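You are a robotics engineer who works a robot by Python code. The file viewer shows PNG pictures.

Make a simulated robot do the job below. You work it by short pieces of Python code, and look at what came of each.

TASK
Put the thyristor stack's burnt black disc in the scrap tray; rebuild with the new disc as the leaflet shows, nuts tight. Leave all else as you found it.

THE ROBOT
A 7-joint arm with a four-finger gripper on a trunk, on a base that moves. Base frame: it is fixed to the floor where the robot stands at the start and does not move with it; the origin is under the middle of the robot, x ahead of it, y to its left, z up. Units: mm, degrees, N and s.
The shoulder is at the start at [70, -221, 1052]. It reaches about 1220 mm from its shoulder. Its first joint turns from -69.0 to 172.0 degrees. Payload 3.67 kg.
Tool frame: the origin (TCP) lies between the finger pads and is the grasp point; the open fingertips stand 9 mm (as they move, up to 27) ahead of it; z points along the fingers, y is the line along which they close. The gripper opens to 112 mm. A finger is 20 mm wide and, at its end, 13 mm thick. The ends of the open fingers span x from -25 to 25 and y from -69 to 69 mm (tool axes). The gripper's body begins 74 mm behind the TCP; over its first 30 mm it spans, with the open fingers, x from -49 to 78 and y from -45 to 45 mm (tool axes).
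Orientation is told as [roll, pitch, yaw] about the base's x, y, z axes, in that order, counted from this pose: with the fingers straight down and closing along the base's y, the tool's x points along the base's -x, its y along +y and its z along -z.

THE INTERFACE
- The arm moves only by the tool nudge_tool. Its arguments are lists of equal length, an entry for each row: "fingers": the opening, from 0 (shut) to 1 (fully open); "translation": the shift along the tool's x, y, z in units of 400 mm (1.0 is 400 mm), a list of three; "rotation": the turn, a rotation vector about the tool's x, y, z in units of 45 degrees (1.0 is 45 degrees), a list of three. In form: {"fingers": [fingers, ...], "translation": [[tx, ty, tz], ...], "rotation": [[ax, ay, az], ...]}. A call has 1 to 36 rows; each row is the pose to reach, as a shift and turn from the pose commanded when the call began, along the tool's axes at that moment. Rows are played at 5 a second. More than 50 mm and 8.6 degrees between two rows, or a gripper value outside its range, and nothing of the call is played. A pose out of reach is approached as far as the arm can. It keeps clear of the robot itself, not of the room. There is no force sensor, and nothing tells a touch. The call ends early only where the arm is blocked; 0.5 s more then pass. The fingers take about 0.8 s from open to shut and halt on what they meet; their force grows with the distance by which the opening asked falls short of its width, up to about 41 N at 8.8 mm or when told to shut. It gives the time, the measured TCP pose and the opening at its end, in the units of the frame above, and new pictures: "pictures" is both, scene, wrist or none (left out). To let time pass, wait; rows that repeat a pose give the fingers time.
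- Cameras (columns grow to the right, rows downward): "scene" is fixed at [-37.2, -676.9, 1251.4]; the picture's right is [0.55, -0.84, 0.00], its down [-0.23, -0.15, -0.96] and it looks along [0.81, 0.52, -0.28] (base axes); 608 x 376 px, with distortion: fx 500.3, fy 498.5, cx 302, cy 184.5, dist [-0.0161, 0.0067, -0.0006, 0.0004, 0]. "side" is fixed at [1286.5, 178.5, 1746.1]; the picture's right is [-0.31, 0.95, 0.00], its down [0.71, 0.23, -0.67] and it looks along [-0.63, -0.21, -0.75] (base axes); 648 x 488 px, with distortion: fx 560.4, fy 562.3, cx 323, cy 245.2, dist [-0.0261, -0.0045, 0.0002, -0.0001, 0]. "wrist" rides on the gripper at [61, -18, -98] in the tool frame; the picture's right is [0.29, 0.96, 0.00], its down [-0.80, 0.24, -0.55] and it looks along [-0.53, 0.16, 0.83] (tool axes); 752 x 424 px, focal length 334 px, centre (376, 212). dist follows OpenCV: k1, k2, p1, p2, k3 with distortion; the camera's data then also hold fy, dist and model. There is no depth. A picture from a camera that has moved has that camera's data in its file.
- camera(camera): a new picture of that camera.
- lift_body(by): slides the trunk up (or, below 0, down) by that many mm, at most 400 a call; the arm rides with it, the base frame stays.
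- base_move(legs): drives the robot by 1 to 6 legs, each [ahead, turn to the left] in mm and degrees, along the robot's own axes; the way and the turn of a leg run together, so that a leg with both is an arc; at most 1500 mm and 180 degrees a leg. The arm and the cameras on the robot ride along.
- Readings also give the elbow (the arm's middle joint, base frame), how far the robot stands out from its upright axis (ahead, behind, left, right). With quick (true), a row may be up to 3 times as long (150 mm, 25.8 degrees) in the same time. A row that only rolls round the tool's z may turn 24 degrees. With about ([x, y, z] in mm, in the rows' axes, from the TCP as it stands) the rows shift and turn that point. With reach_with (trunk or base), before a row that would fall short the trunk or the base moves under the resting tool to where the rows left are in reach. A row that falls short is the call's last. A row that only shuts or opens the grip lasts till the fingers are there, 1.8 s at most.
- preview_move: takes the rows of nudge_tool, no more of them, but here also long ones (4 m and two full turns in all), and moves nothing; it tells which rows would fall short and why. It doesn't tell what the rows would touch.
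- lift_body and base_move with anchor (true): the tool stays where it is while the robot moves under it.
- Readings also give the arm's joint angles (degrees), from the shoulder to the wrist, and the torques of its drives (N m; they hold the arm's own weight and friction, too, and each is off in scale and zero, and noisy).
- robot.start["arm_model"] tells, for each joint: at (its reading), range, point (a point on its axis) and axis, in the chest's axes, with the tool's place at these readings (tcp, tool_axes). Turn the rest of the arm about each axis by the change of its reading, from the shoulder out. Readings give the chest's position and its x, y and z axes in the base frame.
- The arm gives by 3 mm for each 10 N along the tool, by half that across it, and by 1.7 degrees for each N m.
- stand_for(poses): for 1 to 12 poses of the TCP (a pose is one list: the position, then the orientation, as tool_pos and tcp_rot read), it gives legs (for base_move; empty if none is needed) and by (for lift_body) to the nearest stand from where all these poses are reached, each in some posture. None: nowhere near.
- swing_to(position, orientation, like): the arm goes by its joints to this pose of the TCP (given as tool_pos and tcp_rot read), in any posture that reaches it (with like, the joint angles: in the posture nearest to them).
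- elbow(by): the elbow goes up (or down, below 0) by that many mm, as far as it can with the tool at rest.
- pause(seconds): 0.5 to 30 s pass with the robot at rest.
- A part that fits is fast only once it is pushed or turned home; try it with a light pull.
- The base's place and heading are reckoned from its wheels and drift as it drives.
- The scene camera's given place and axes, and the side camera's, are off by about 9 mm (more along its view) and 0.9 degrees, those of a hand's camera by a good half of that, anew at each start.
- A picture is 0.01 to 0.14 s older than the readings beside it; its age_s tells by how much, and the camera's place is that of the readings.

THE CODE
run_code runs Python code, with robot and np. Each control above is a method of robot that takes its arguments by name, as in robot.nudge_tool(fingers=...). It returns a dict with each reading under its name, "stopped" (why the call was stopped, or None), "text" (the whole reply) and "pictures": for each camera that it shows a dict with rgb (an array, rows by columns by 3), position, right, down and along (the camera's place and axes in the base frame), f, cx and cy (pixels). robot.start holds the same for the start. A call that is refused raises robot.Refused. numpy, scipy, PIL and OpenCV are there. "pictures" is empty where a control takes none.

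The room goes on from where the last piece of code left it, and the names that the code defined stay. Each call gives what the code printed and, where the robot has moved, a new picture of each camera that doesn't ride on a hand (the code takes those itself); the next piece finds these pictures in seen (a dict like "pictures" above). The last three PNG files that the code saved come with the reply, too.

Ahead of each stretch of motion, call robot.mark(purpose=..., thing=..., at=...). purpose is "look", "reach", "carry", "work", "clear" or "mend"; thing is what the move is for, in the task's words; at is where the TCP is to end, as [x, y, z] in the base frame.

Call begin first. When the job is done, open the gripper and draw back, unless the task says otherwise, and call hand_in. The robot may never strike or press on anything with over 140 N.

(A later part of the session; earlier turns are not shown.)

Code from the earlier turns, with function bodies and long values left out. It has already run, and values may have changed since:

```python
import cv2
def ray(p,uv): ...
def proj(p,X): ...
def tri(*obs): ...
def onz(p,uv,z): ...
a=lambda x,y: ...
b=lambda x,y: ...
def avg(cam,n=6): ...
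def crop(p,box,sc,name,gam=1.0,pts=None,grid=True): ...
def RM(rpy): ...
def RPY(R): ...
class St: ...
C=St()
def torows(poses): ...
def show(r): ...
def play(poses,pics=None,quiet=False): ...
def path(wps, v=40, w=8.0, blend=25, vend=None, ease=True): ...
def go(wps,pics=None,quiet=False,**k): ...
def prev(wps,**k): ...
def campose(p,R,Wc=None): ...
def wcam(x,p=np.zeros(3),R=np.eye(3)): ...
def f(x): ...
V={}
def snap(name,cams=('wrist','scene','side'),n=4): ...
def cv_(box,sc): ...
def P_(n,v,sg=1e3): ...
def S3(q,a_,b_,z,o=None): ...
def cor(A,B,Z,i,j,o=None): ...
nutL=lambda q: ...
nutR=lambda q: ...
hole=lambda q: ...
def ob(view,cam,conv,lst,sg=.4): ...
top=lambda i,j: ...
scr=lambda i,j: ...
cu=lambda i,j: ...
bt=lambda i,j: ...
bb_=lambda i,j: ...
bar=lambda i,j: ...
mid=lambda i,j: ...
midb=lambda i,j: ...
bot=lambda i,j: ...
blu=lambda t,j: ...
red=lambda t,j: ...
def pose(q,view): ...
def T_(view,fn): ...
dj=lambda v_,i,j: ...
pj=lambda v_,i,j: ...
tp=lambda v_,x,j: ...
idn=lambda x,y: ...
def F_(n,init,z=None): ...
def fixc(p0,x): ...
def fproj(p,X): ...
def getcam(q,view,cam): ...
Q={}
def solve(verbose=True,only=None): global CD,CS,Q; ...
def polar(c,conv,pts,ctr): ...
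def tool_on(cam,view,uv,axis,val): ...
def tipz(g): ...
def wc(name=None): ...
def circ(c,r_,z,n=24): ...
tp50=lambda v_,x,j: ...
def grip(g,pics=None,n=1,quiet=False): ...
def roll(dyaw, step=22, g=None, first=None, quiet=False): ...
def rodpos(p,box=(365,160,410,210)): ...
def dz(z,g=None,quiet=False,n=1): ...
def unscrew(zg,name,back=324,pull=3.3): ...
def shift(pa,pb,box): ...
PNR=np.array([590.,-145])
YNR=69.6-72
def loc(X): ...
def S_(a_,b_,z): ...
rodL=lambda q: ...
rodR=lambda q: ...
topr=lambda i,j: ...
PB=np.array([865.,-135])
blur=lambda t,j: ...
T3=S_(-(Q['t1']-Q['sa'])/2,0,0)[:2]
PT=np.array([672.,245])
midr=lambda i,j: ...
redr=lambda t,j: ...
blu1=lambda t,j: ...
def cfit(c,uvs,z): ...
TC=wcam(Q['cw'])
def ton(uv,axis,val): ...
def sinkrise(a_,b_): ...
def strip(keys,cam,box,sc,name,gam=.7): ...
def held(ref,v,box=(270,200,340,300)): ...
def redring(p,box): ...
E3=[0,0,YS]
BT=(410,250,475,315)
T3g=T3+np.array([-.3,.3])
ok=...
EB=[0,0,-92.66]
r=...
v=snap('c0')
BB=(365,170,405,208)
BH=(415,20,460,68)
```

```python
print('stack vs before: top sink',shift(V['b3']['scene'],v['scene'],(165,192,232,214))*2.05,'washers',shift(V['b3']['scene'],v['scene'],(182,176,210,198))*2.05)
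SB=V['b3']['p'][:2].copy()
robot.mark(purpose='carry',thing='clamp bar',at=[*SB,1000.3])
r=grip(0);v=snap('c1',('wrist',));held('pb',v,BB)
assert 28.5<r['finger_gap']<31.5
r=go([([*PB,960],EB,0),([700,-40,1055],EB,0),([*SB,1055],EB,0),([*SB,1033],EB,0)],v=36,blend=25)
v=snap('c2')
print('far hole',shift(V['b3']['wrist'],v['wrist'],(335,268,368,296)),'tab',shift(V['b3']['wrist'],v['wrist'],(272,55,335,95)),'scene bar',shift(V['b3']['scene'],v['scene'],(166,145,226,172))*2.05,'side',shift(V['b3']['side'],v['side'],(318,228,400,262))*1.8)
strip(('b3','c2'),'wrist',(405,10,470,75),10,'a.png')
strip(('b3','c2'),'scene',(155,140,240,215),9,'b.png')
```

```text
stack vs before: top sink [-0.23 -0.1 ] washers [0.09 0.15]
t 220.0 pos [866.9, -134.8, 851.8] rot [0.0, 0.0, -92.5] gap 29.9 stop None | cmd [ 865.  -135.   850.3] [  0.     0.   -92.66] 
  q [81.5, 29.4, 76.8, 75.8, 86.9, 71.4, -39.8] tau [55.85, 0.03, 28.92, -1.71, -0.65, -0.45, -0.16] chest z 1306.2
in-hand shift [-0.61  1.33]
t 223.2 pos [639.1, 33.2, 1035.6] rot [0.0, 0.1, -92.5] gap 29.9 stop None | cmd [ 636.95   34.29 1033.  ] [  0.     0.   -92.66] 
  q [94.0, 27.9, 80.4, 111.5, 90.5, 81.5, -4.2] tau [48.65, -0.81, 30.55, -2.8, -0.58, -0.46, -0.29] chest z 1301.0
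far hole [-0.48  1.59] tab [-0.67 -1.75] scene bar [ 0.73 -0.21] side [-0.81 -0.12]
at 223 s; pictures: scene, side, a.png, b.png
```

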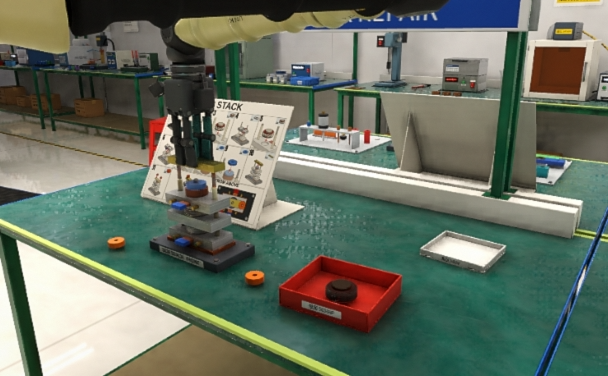

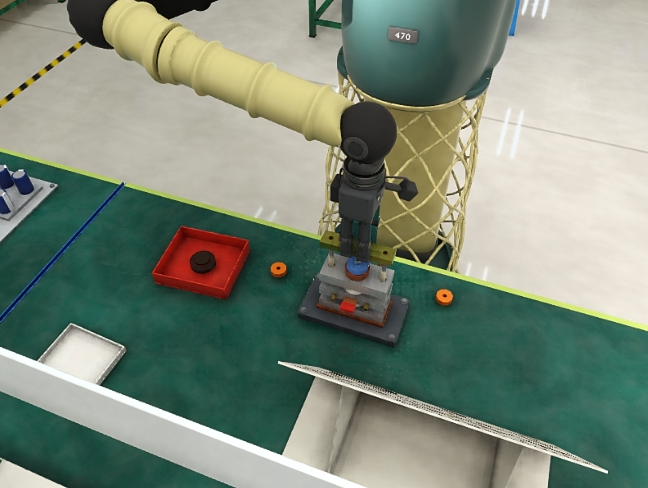

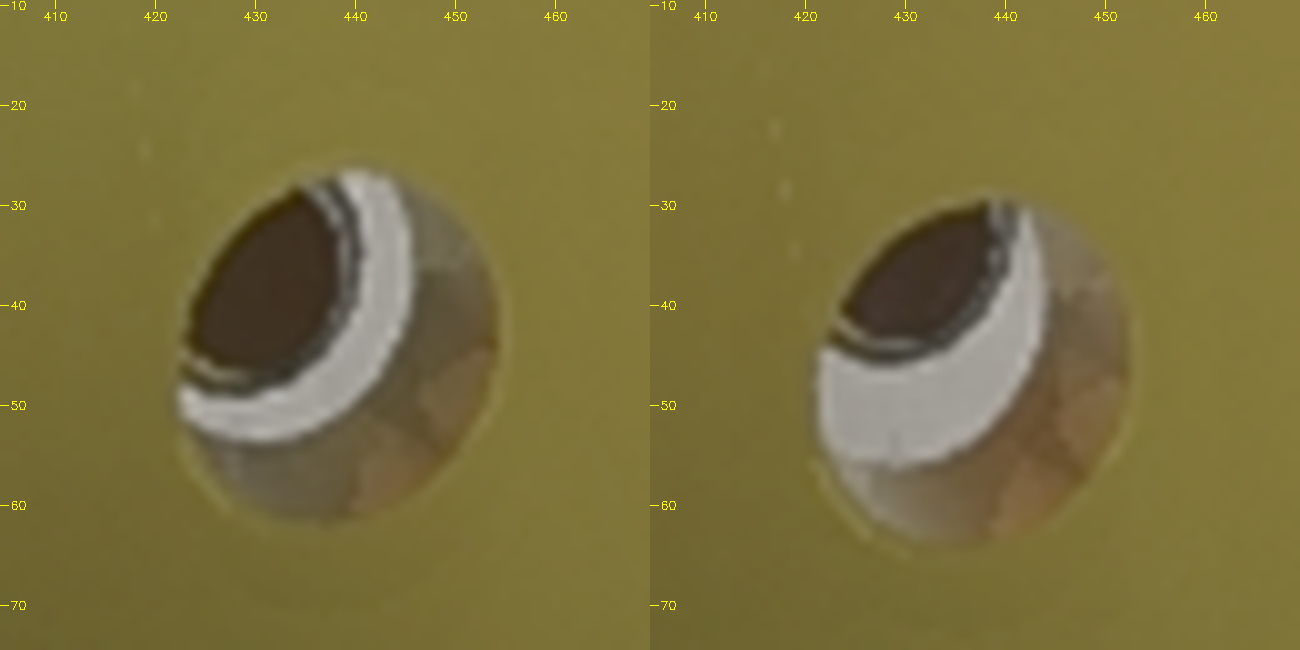

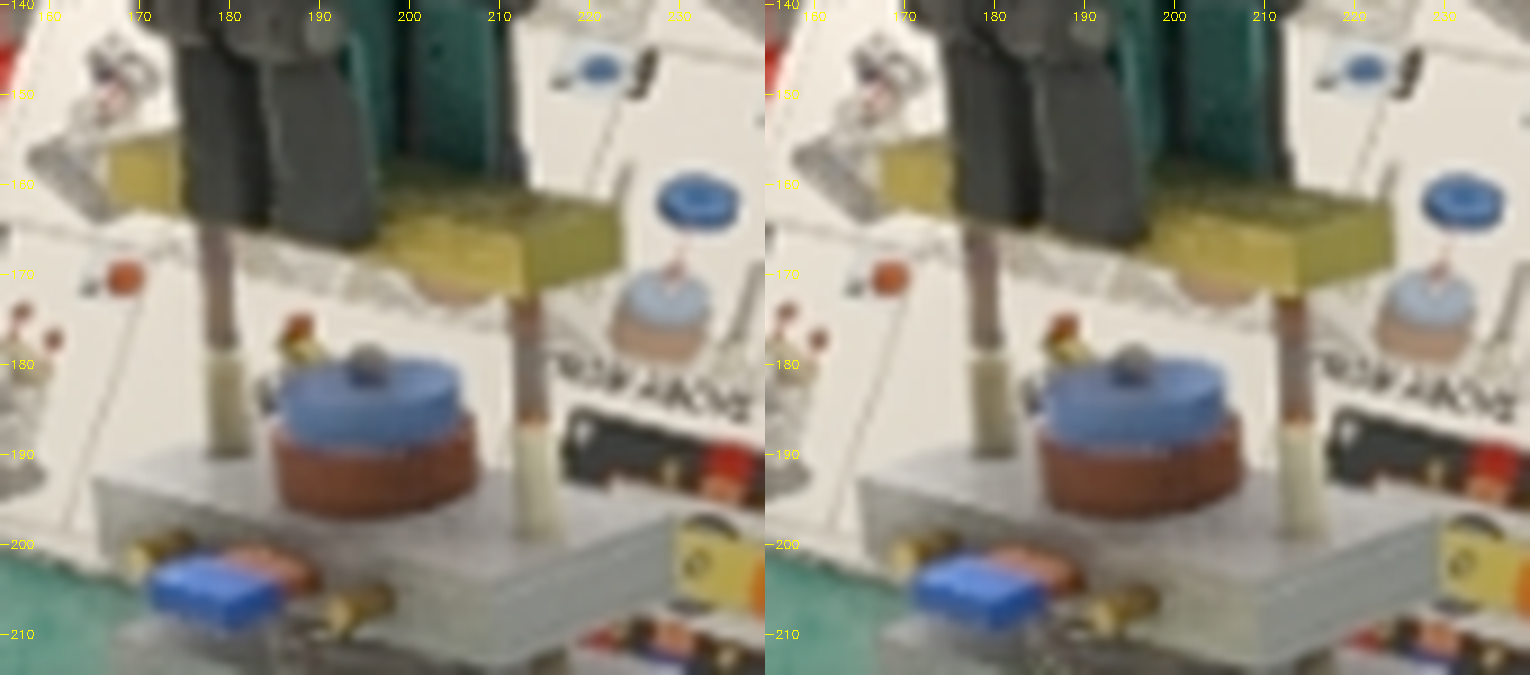

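```python
SBg=SB+np.array([-.1,1.2])
r=go([([*SBg,1031],EB,0),([*SBg,1010],EB,0)],v=7,blend=1);v=snap('c3',('wrist','scene'),n=2)
ok=held('c2',v,(335,150,430,260)) and r['joint torques'][2]>27.5 and abs(r['tool_pos'][2]-1010-1.7)<2.2
if ok:
    r=dz(998.2,n=4);v=snap('c4')
    print('bar vs first',shift(V['b1']['scene'],v['scene'],(204,174,228,192))*2.05)
    strip(('b1','c4'),'scene',(155,150,240,215),9,'b.png')
crop(v['wrist'],(200,0,560,330),3,'c.png',.8)
```

```text
t 224.6 pos [637.9, 35.0, 1012.4] rot [0.0, 0.0, -92.5] gap 29.9 stop None | cmd [ 636.85   35.49 1010.  ] [  0.     0.   -92.66] 
  q [92.8, 27.5, 79.1, 111.1, 88.9, 80.1, -4.1] tau [48.96, -2.07, 31.67, -2.44, -0.59, -0.28, -0.27] chest z 1301.1
in-hand shift [-0.11  3.05]
at 225 s; pictures: scene, side, c.png
```

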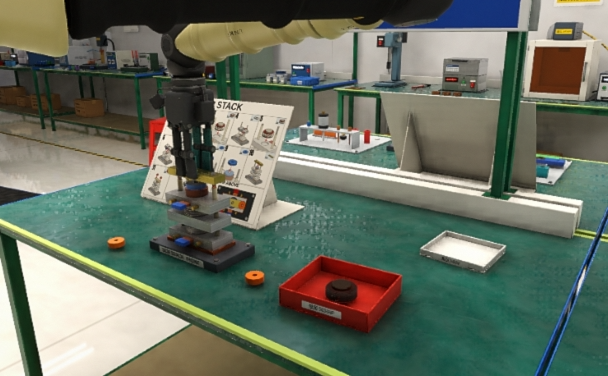

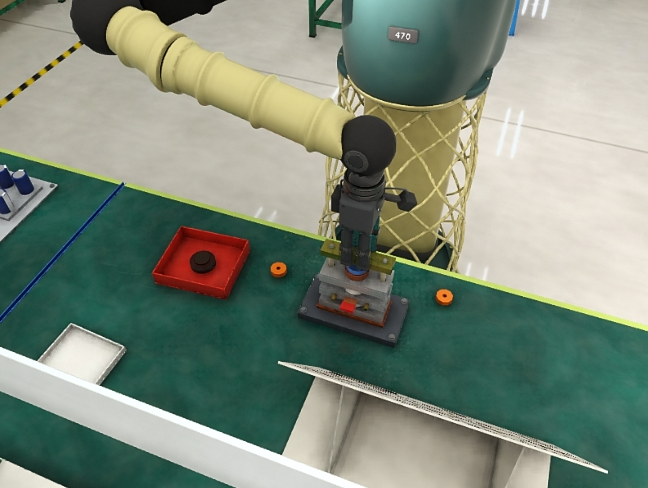

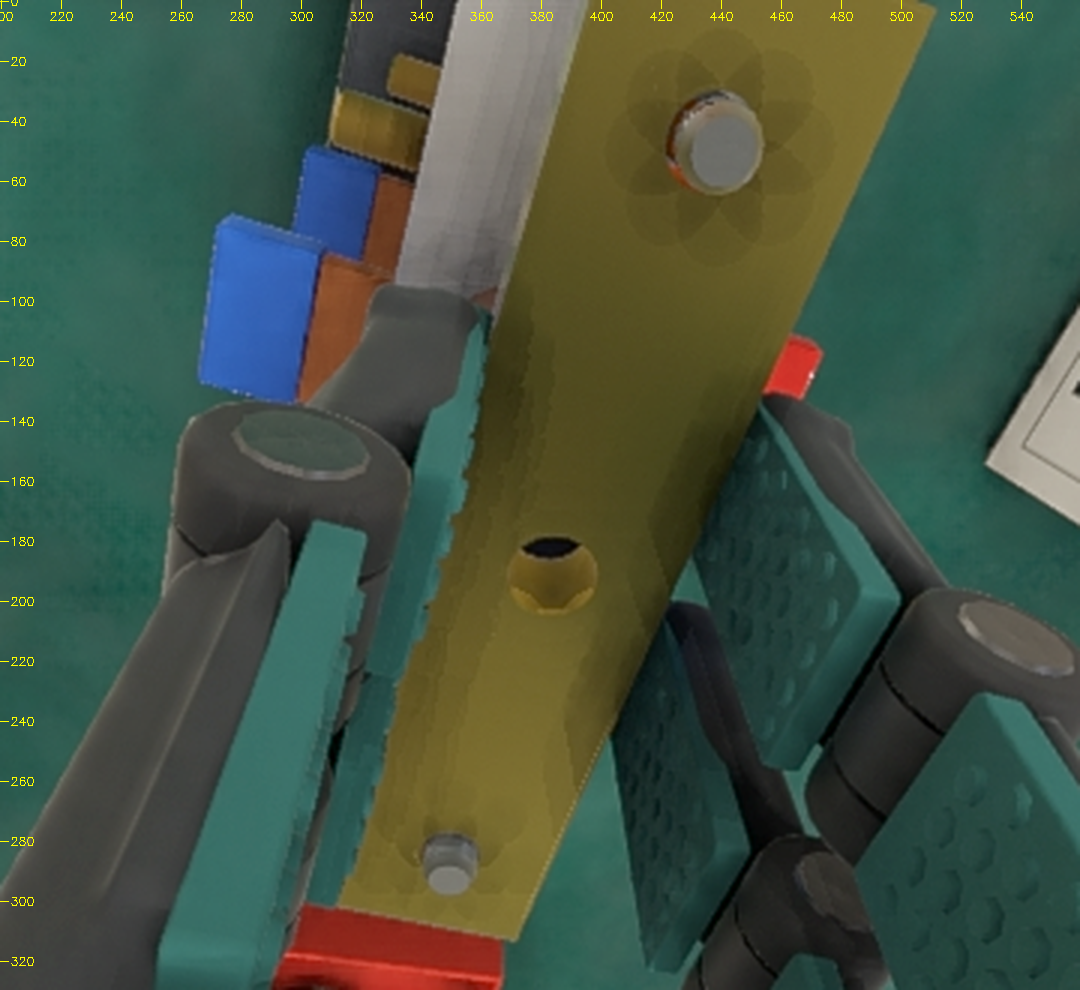

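```python
r=dz(998.4,n=4);v=snap('c4')
print('bar vs first',shift(V['b2']['wrist'],v['wrist'],(335,268,368,320)),shift(V['b1']['scene'],v['scene'],(208,178,228,192))*2.05)
strip(('b1','c4'),'scene',(155,150,240,215),9,'b.png')
crop(v['wrist'],(200,0,560,330),3,'c.png',.8)
```

```text
t 225.7 pos [636.5, 35.6, 1001.7] rot [0.1, 0.0, -92.5] gap 29.9 stop None | cmd [636.85  35.49 998.4 ] [  0.     0.   -92.66] 
  q [92.3, 27.3, 78.4, 111.0, 88.1, 79.5, -3.8] tau [47.37, -1.59, 28.3, -0.4, -0.4, -0.62, -0.37] chest z 1301.1
bar vs first [0.36 1.34] [ 0.02 -0.33]
at 226 s; pictures: scene, side, b.png, c.png
```

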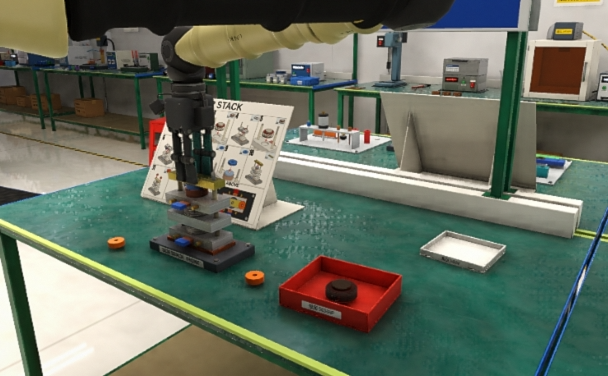

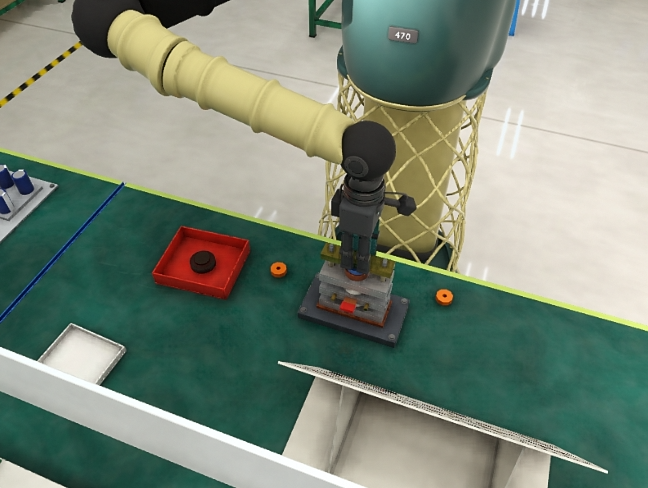

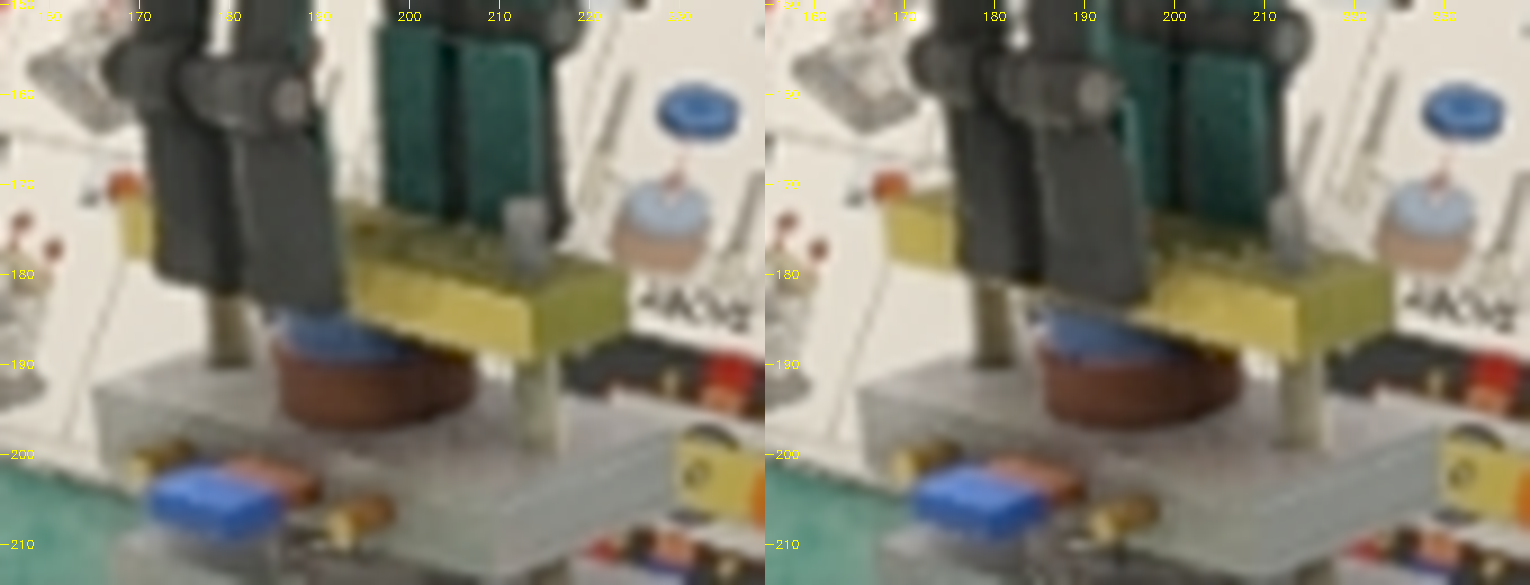

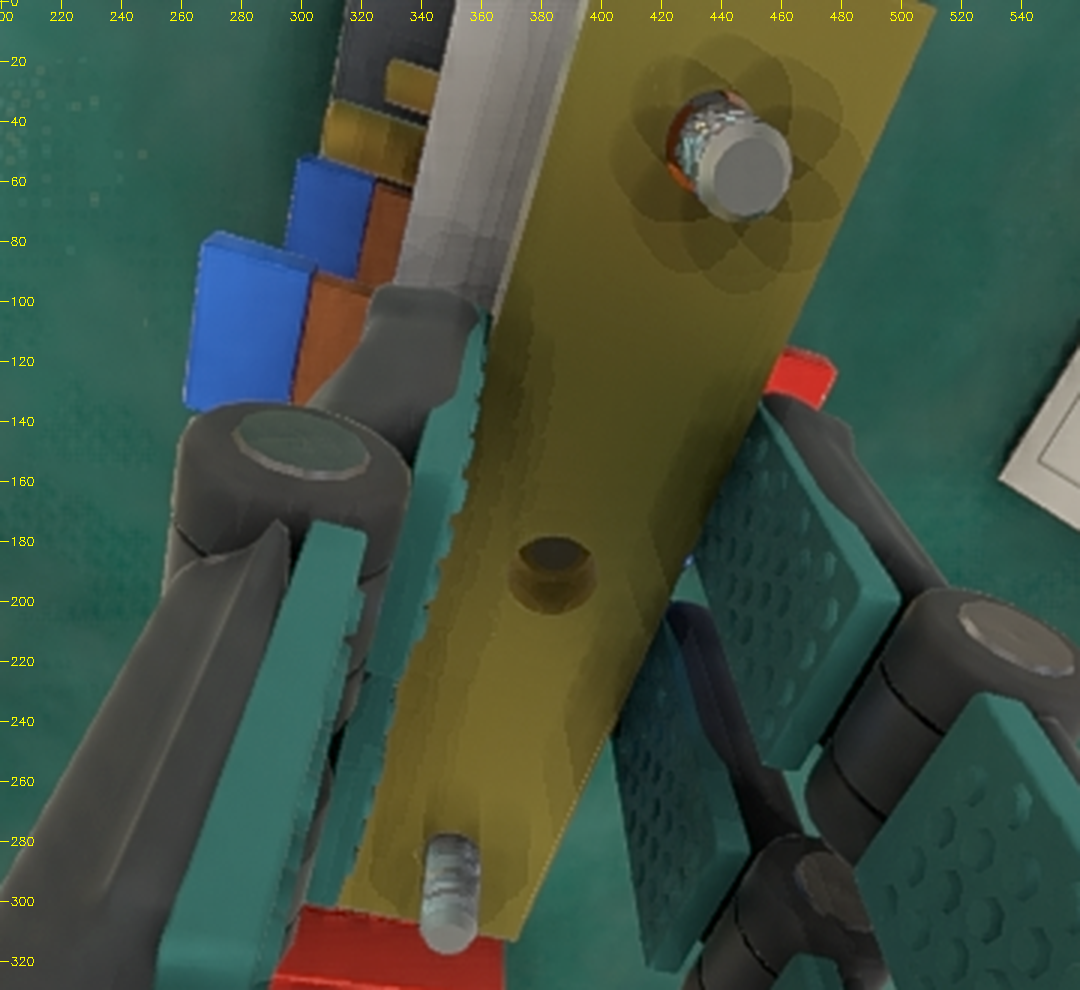

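```python
robot.mark(purpose='clear',thing='clamp bar',at=[*SBg,1045])
r=play([(np.r_[SBg,999.8],C.R,52)])
robot.mark(purpose='reach',thing='right nut',at=[*PNR,851.8])
ER=[0,0,YNR]
r=go([([*SBg,1030],EB,52),([*SBg,1058],[0,0,-88],52),([596,-132,1040],[0,0,-40],50),([*PNR,890],ER,50),([*PNR,851.8],ER,50)],v=38,blend=28)
v=snap('x0');BN=(368,170,402,204)
print(shift(V['pnr3']['wrist'],v['wrist'],BN))
crop(v['wrist'],(220,60,560,330),3,'a.png',.8)
crop(v['scene'],(145,150,260,275),8,'b.png',.7)
```

```text
t 226.4 pos [636.7, 35.4, 1001.5] rot [0.1, 0.0, -92.5] gap 52.0 stop None | cmd [636.85  35.49 999.8 ] [  0.     0.   -92.66] 
  q [92.3, 27.3, 78.4, 111.0, 88.1, 79.5, -3.9] tau [46.01, -1.33, 29.07, -1.61, -0.39, -0.25, -0.27] chest z 1301.1
t 230.0 pos [589.8, -143.6, 853.2] rot [0.2, 0.0, -2.5] gap 49.8 stop None | cmd [ 590.  -145.   851.8] [ 0.   0.  -2.4] 
  q [84.0, 46.1, 68.8, 119.0, 73.2, 69.9, -100.8] tau [39.46, -0.48, 24.68, 4.32, -0.7, -0.11, -0.14] chest z 1301.7
[-3.46  3.39]
at 230 s; pictures: scene, side, a.png, b.png
```

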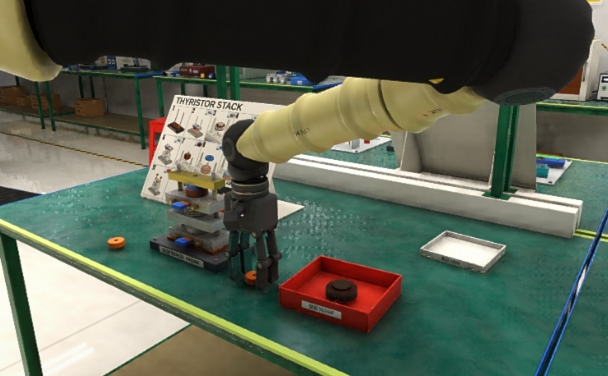

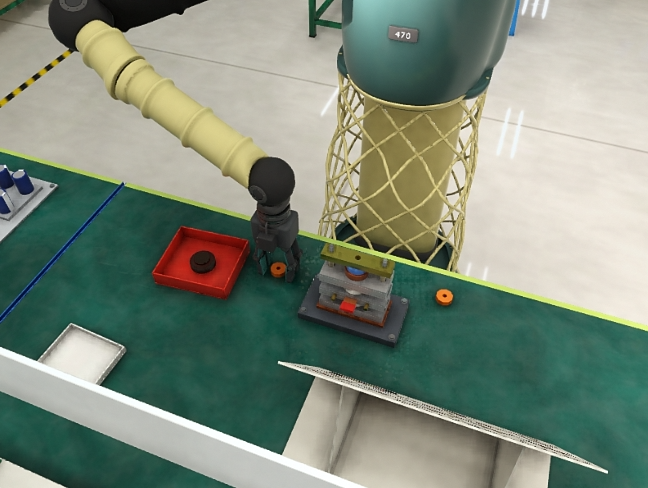

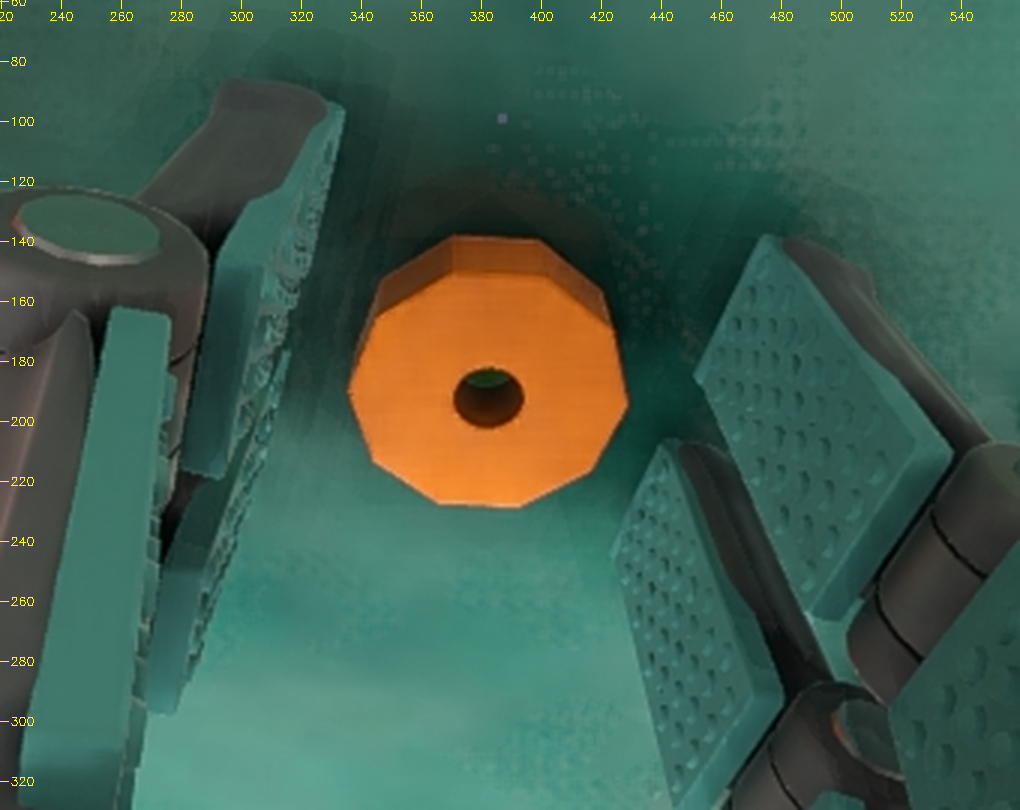

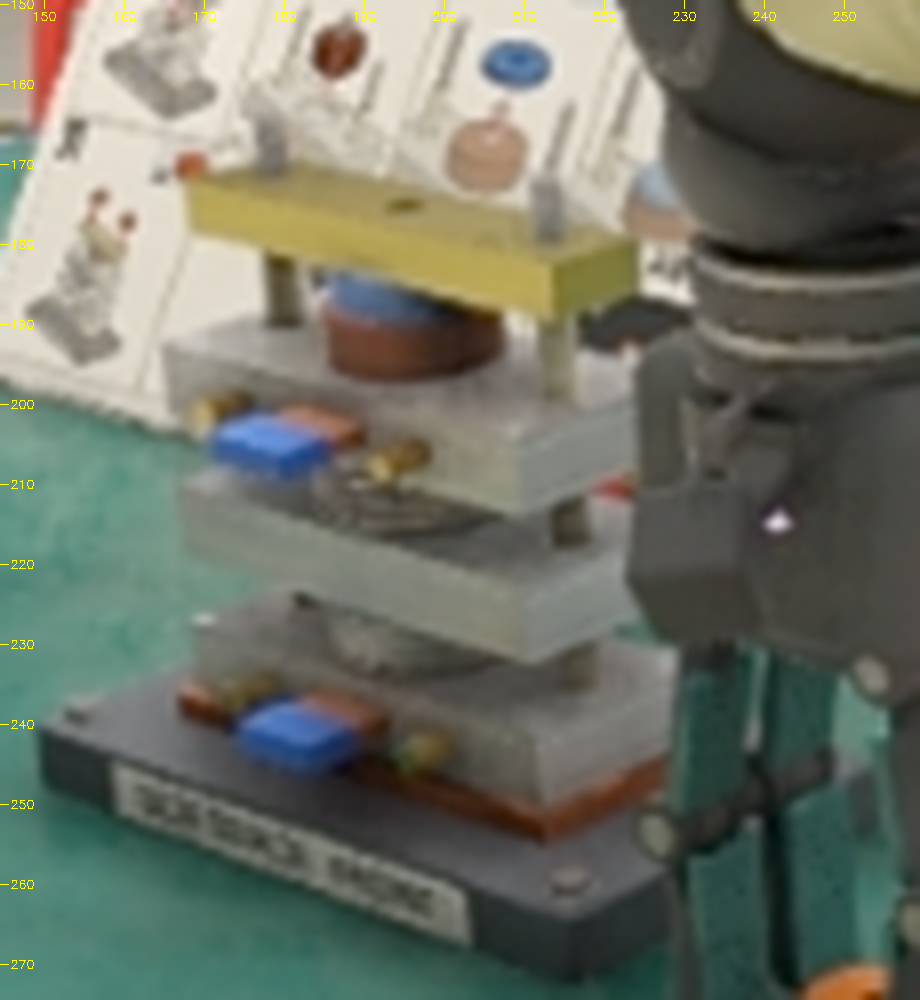

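```python
NR=rodR(Q)[:2].copy();NL=rodL(Q)[:2].copy();print(NR,NL)
robot.mark(purpose='carry',thing='right nut',at=[*NR,1019])
r=grip(0);assert 29<r['finger_gap']<34
r=go([([*PNR,900],[0,0,YNR+4],0),([595,-135,1050],[0,0,40],0),([*NR,1055],[0,0,69.6],0),([*NR,1034],[0,0,69.6],0)],v=36,blend=22)
v=snap('x1')
def nuthole(p,box=(366,172,404,208)):
    a_=cv2.resize(p['rgb'][box[1]:box[3],box[0]:box[2],0].astype(np.float32),None,fx=6,fy=6,interpolation=cv2.INTER_CUBIC)
    m=(a_<np.median(np.r_[a_[0],a_[-1],a_[:,0],a_[:,-1]])*.8).astype(np.uint8)
    cs,_=cv2.findContours(m,cv2.RETR_EXTERNAL,cv2.CHAIN_APPROX_NONE);c_=cv2.convexHull(max(cs,key=cv2.contourArea));e=cv2.fitEllipse(c_)
    return (np.array(e[0])+.5)/6-.5+box[:2],np.array(e[1])/6
h=nuthole(v['wrist']);print(h,ton(h[0],2,14.5),proj(TC,[0,0,14.5]))
crop(v['wrist'],(220,0,560,330),3,'a.png',.8,pts=proj(wc(),[S_(0,50,998.6),S_(0,0,983),S_(0,-50,998.6),S_(0,-50,983),S_(15,-66,983),S_(-15,-66,983),S_(28,-64,943),S_(-28,-64,943)]))
crop(v['scene'],(180,130,250,200),12,'b.png',.7)
crop(v['side'],(300,195,370,270),12,'c.png',.6)
```

```text
[634.66 -15.69] [639.24  84.16]
t 230.5 pos [589.7, -143.5, 853.7] rot [0.3, 0.0, -2.5] gap 31.7 stop None | cmd [ 590.  -145.   851.8] [ 0.   0.  -2.4] 
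  q [84.1, 46.1, 68.9, 119.1, 73.2, 69.9, -100.8] tau [40.31, 0.37, 24.24, 3.84, -0.5, -0.38, -0.2] chest z 1301.7
t 233.5 pos [635.0, -16.4, 1035.7] rot [0.1, 0.0, 69.8] gap 30.3 stop None | cmd [ 634.66  -15.69 1034.  ] [ 0.   0.  69.6] 
  q [96.3, 33.1, 77.4, 114.5, 91.1, 79.6, -169.0] tau [45.22, -1.23, 27.6, -1.68, -0.61, -0.28, -0.32] chest z 1302.2
(array([384.51, 188.83]), array([21.24, 24.85])) [ 1.52 -0.93 14.5 ] [[385.71 193.  ]]
at 233 s; pictures: scene, side, a.png, b.png, c.png
```

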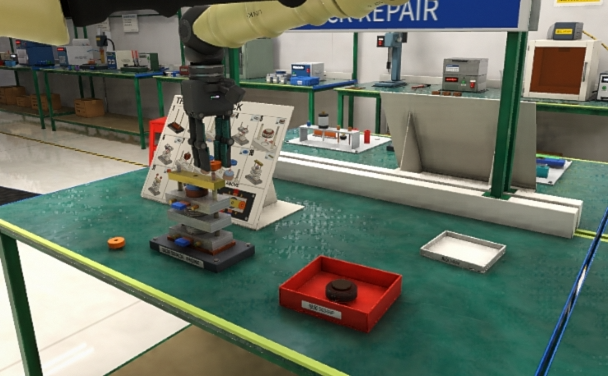

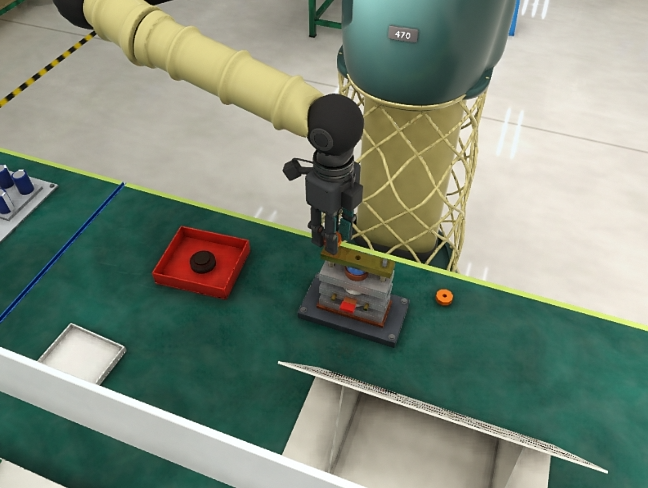

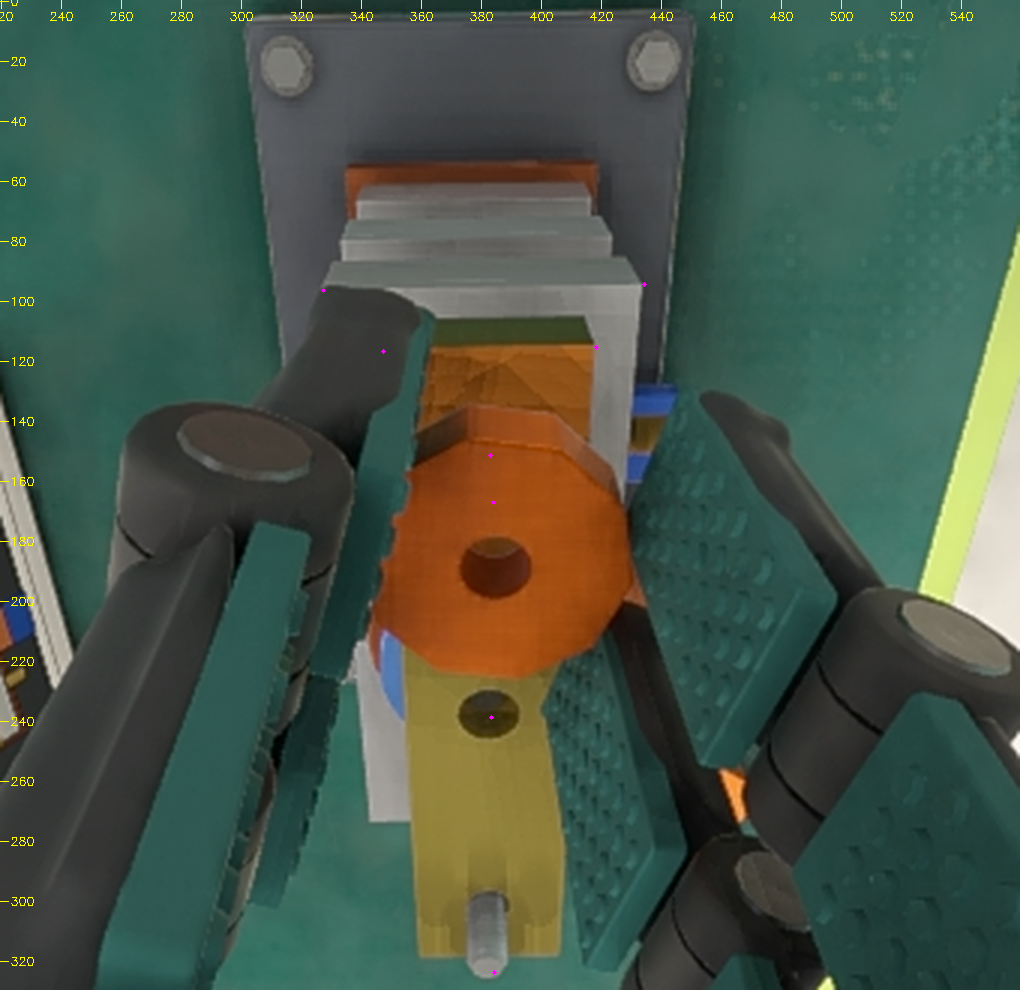

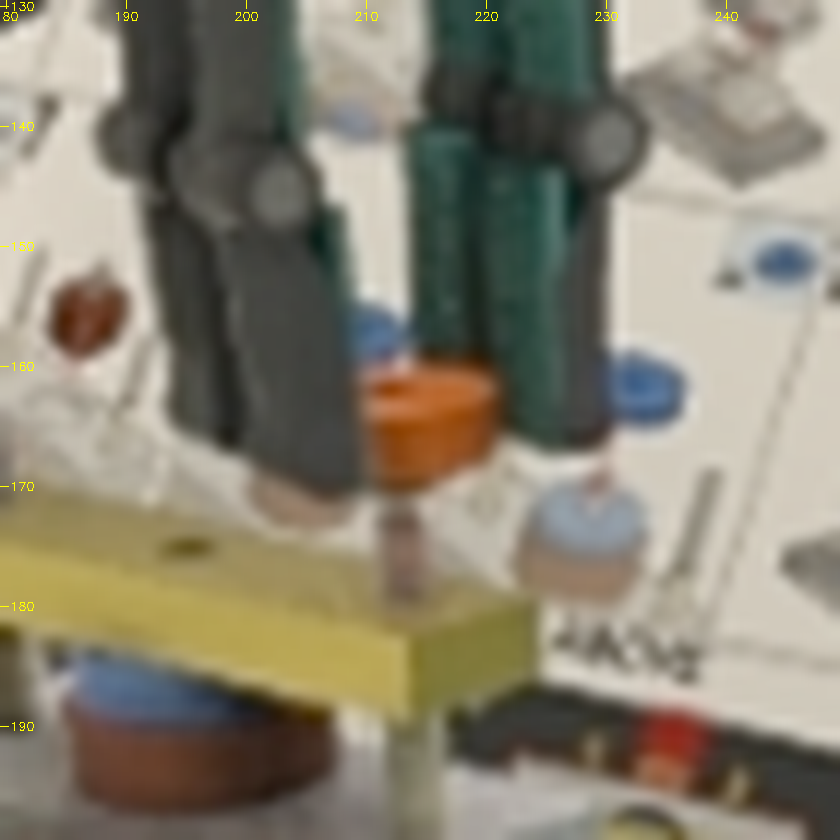

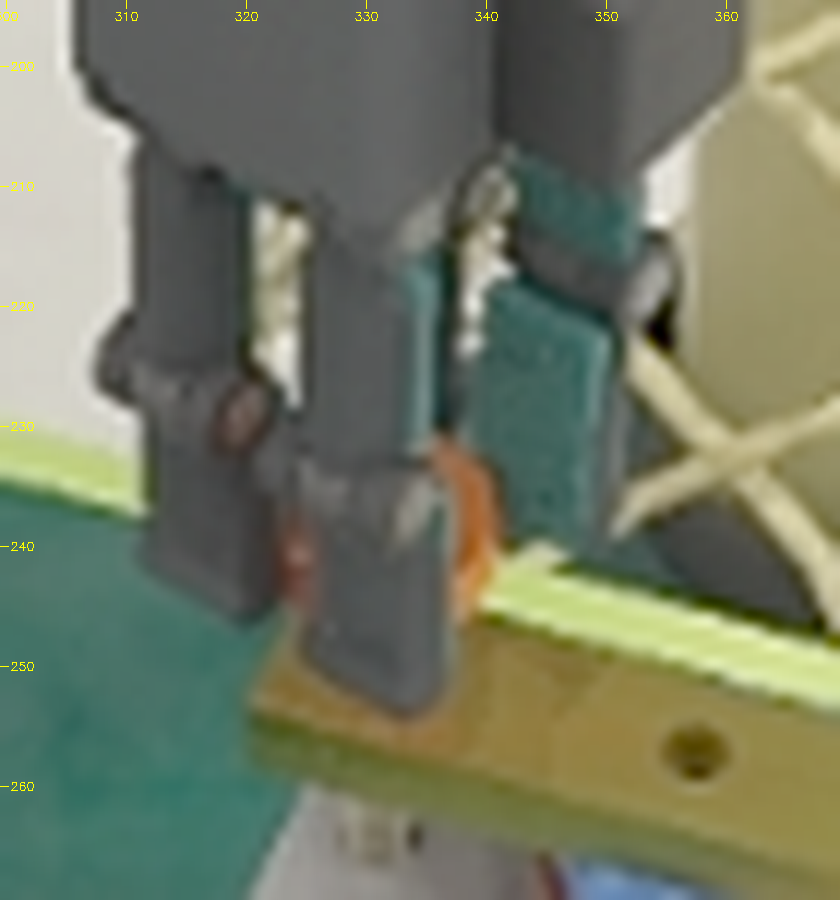

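```python
NRg=NR+np.array([0,1.])
r=go([([*NRg,1032.5],[0,0,69.6],0),([*NRg,1024],[0,0,69.6],0)],v=5,blend=.7);v=snap('x2',('wrist','scene'))
BX=(190,60,218,128)
print('sank',shift(V['x1']['scene'],v['scene'],(192,90,216,118))[1]*1.95)
if r['joint torques'][2]>25:
    r=play([(np.r_[NR+[0,.5],z],C.R,0) for z in(1022,1020,1018,1017)]);v=snap('x3',('wrist','scene'))
    print('sank',shift(V['x2']['scene'],v['scene'],(192,90,216,122))[1]*1.95,'vs first grip',shift(V['h1e']['scene'],v['scene'],BX)[1]*-1.95)
crop(v['wrist'],(340,125,440,235),8,'a.png',.8)
crop(v['scene'],(180,130,250,200),12,'b.png',.7)
```

```text
t 234.3 pos [634.6, -13.3, 1032.6] rot [0.0, 0.0, 69.7] gap 30.3 stop None | cmd [ 634.66  -14.69 1024.  ] [ 0.   0.  69.6] 
  q [96.1, 32.8, 77.2, 114.3, 90.7, 79.3, -168.9] tau [36.23, -3.22, 17.18, -2.44, -0.65, -0.66, -0.31] chest z 1303.6
sank 3.224435806274414
at 234 s; pictures: scene, side, a.png, b.png
```

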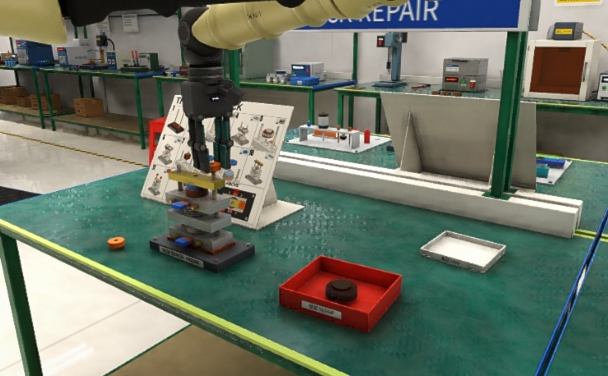

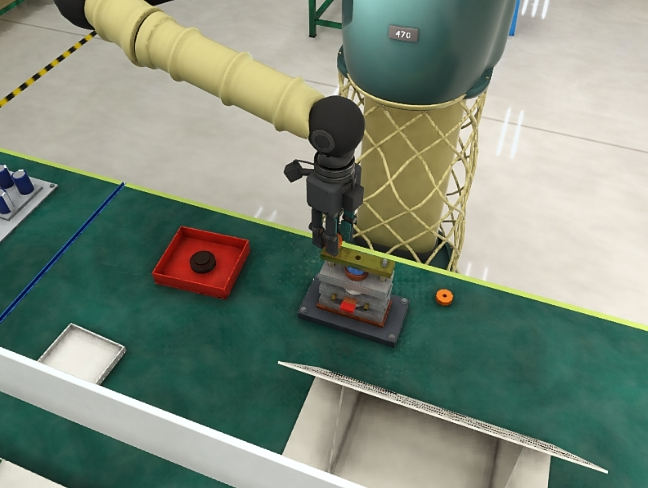

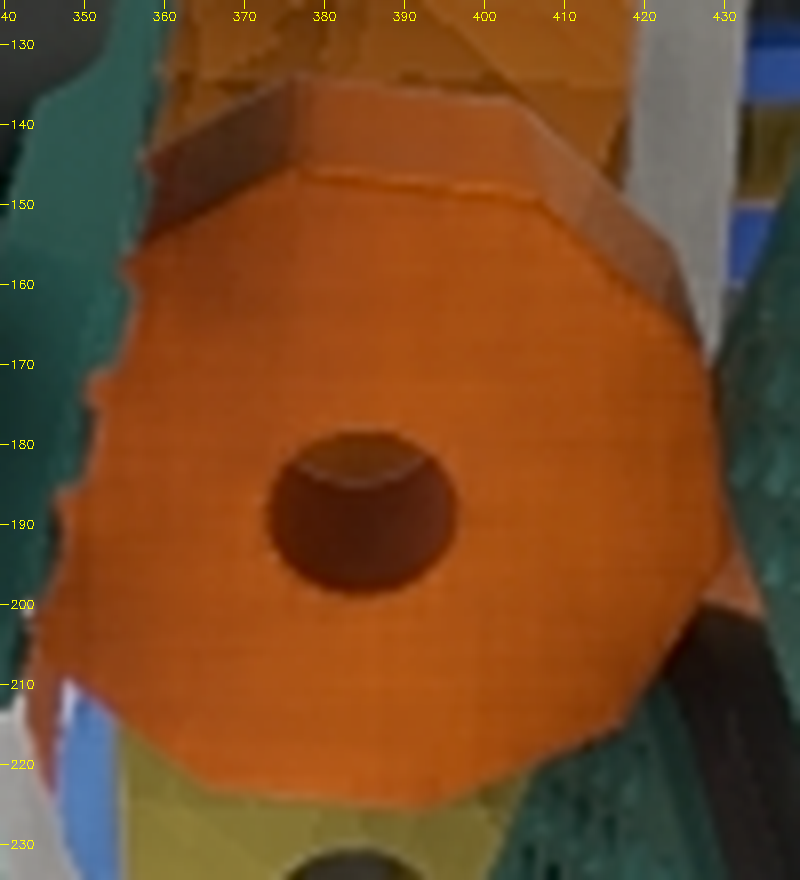

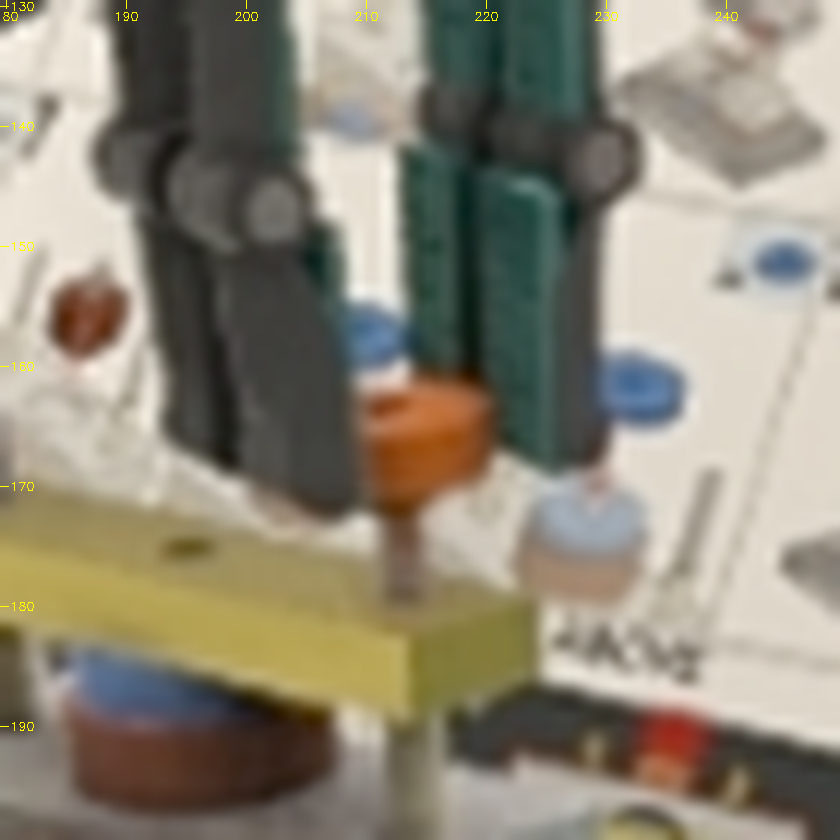

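```python
def tfit(uvs,z):
    P=np.array([ton(u,2,z)[:2] for u in uvs]);A=np.c_[2*P,np.ones(len(P))];x=np.linalg.lstsq(A,(P**2).sum(1),rcond=None)[0];return x[:2],np.sqrt(x[2]+x[:2]@x[:2])
cv=cv_((340,125),8)
now=[cv(*x) for x in[(303,172),(537,198),(733,545),(623,722),(440,808),(205,787)]]
ref=[cv(*x) for x in[(258,177),(508,175),(752,492),(675,688),(490,803),(262,808),(80,697)]]
for z in(14,15,16,17,18): print(z,'now',tfit(now,z),'first grip',tfit(ref,z))
pp=proj(wc(),[S_(0,50,998.6),S_(0,0,983),S_(15,-66,983),S_(-15,-66,983),S_(28,-64,943),S_(-28,-64,943),S_(45,-90,842.6),S_(-45,-90,842.6)])
crop(V['x2']['wrist'],(280,0,480,340),4,'a.png',.7,pts=pp)
crop(V['x1']['wrist'],(280,0,480,340),4,'b.png',.7)
strip(('x1','x2','h5e'),'scene',(198,155,228,190),18,'c.png',.8)
```

```text
14 now (array([ 1.8 , -0.75]), np.float64(16.470085983190156)) first grip (array([ 1.97, -0.34]), np.float64(16.72644358635859))
15 now (array([ 1.26, -0.55]), np.float64(16.6304282293187)) first grip (array([ 1.43, -0.13]), np.float64(16.88928156650736))
16 now (array([ 0.72, -0.34]), np.float64(16.790770475447257)) first grip (array([0.89, 0.08]), np.float64(17.052119546656133))
17 now (array([ 0.18, -0.13]), np.float64(16.951112721575807)) first grip (array([0.35, 0.29]), np.float64(17.2149575268049))
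18 now (array([-0.36,  0.08]), np.float64(17.111454967704358)) first grip (array([-0.19,  0.51]), np.float64(17.377795506953674))
at 234 s; pictures: a.png, b.png, c.png
```

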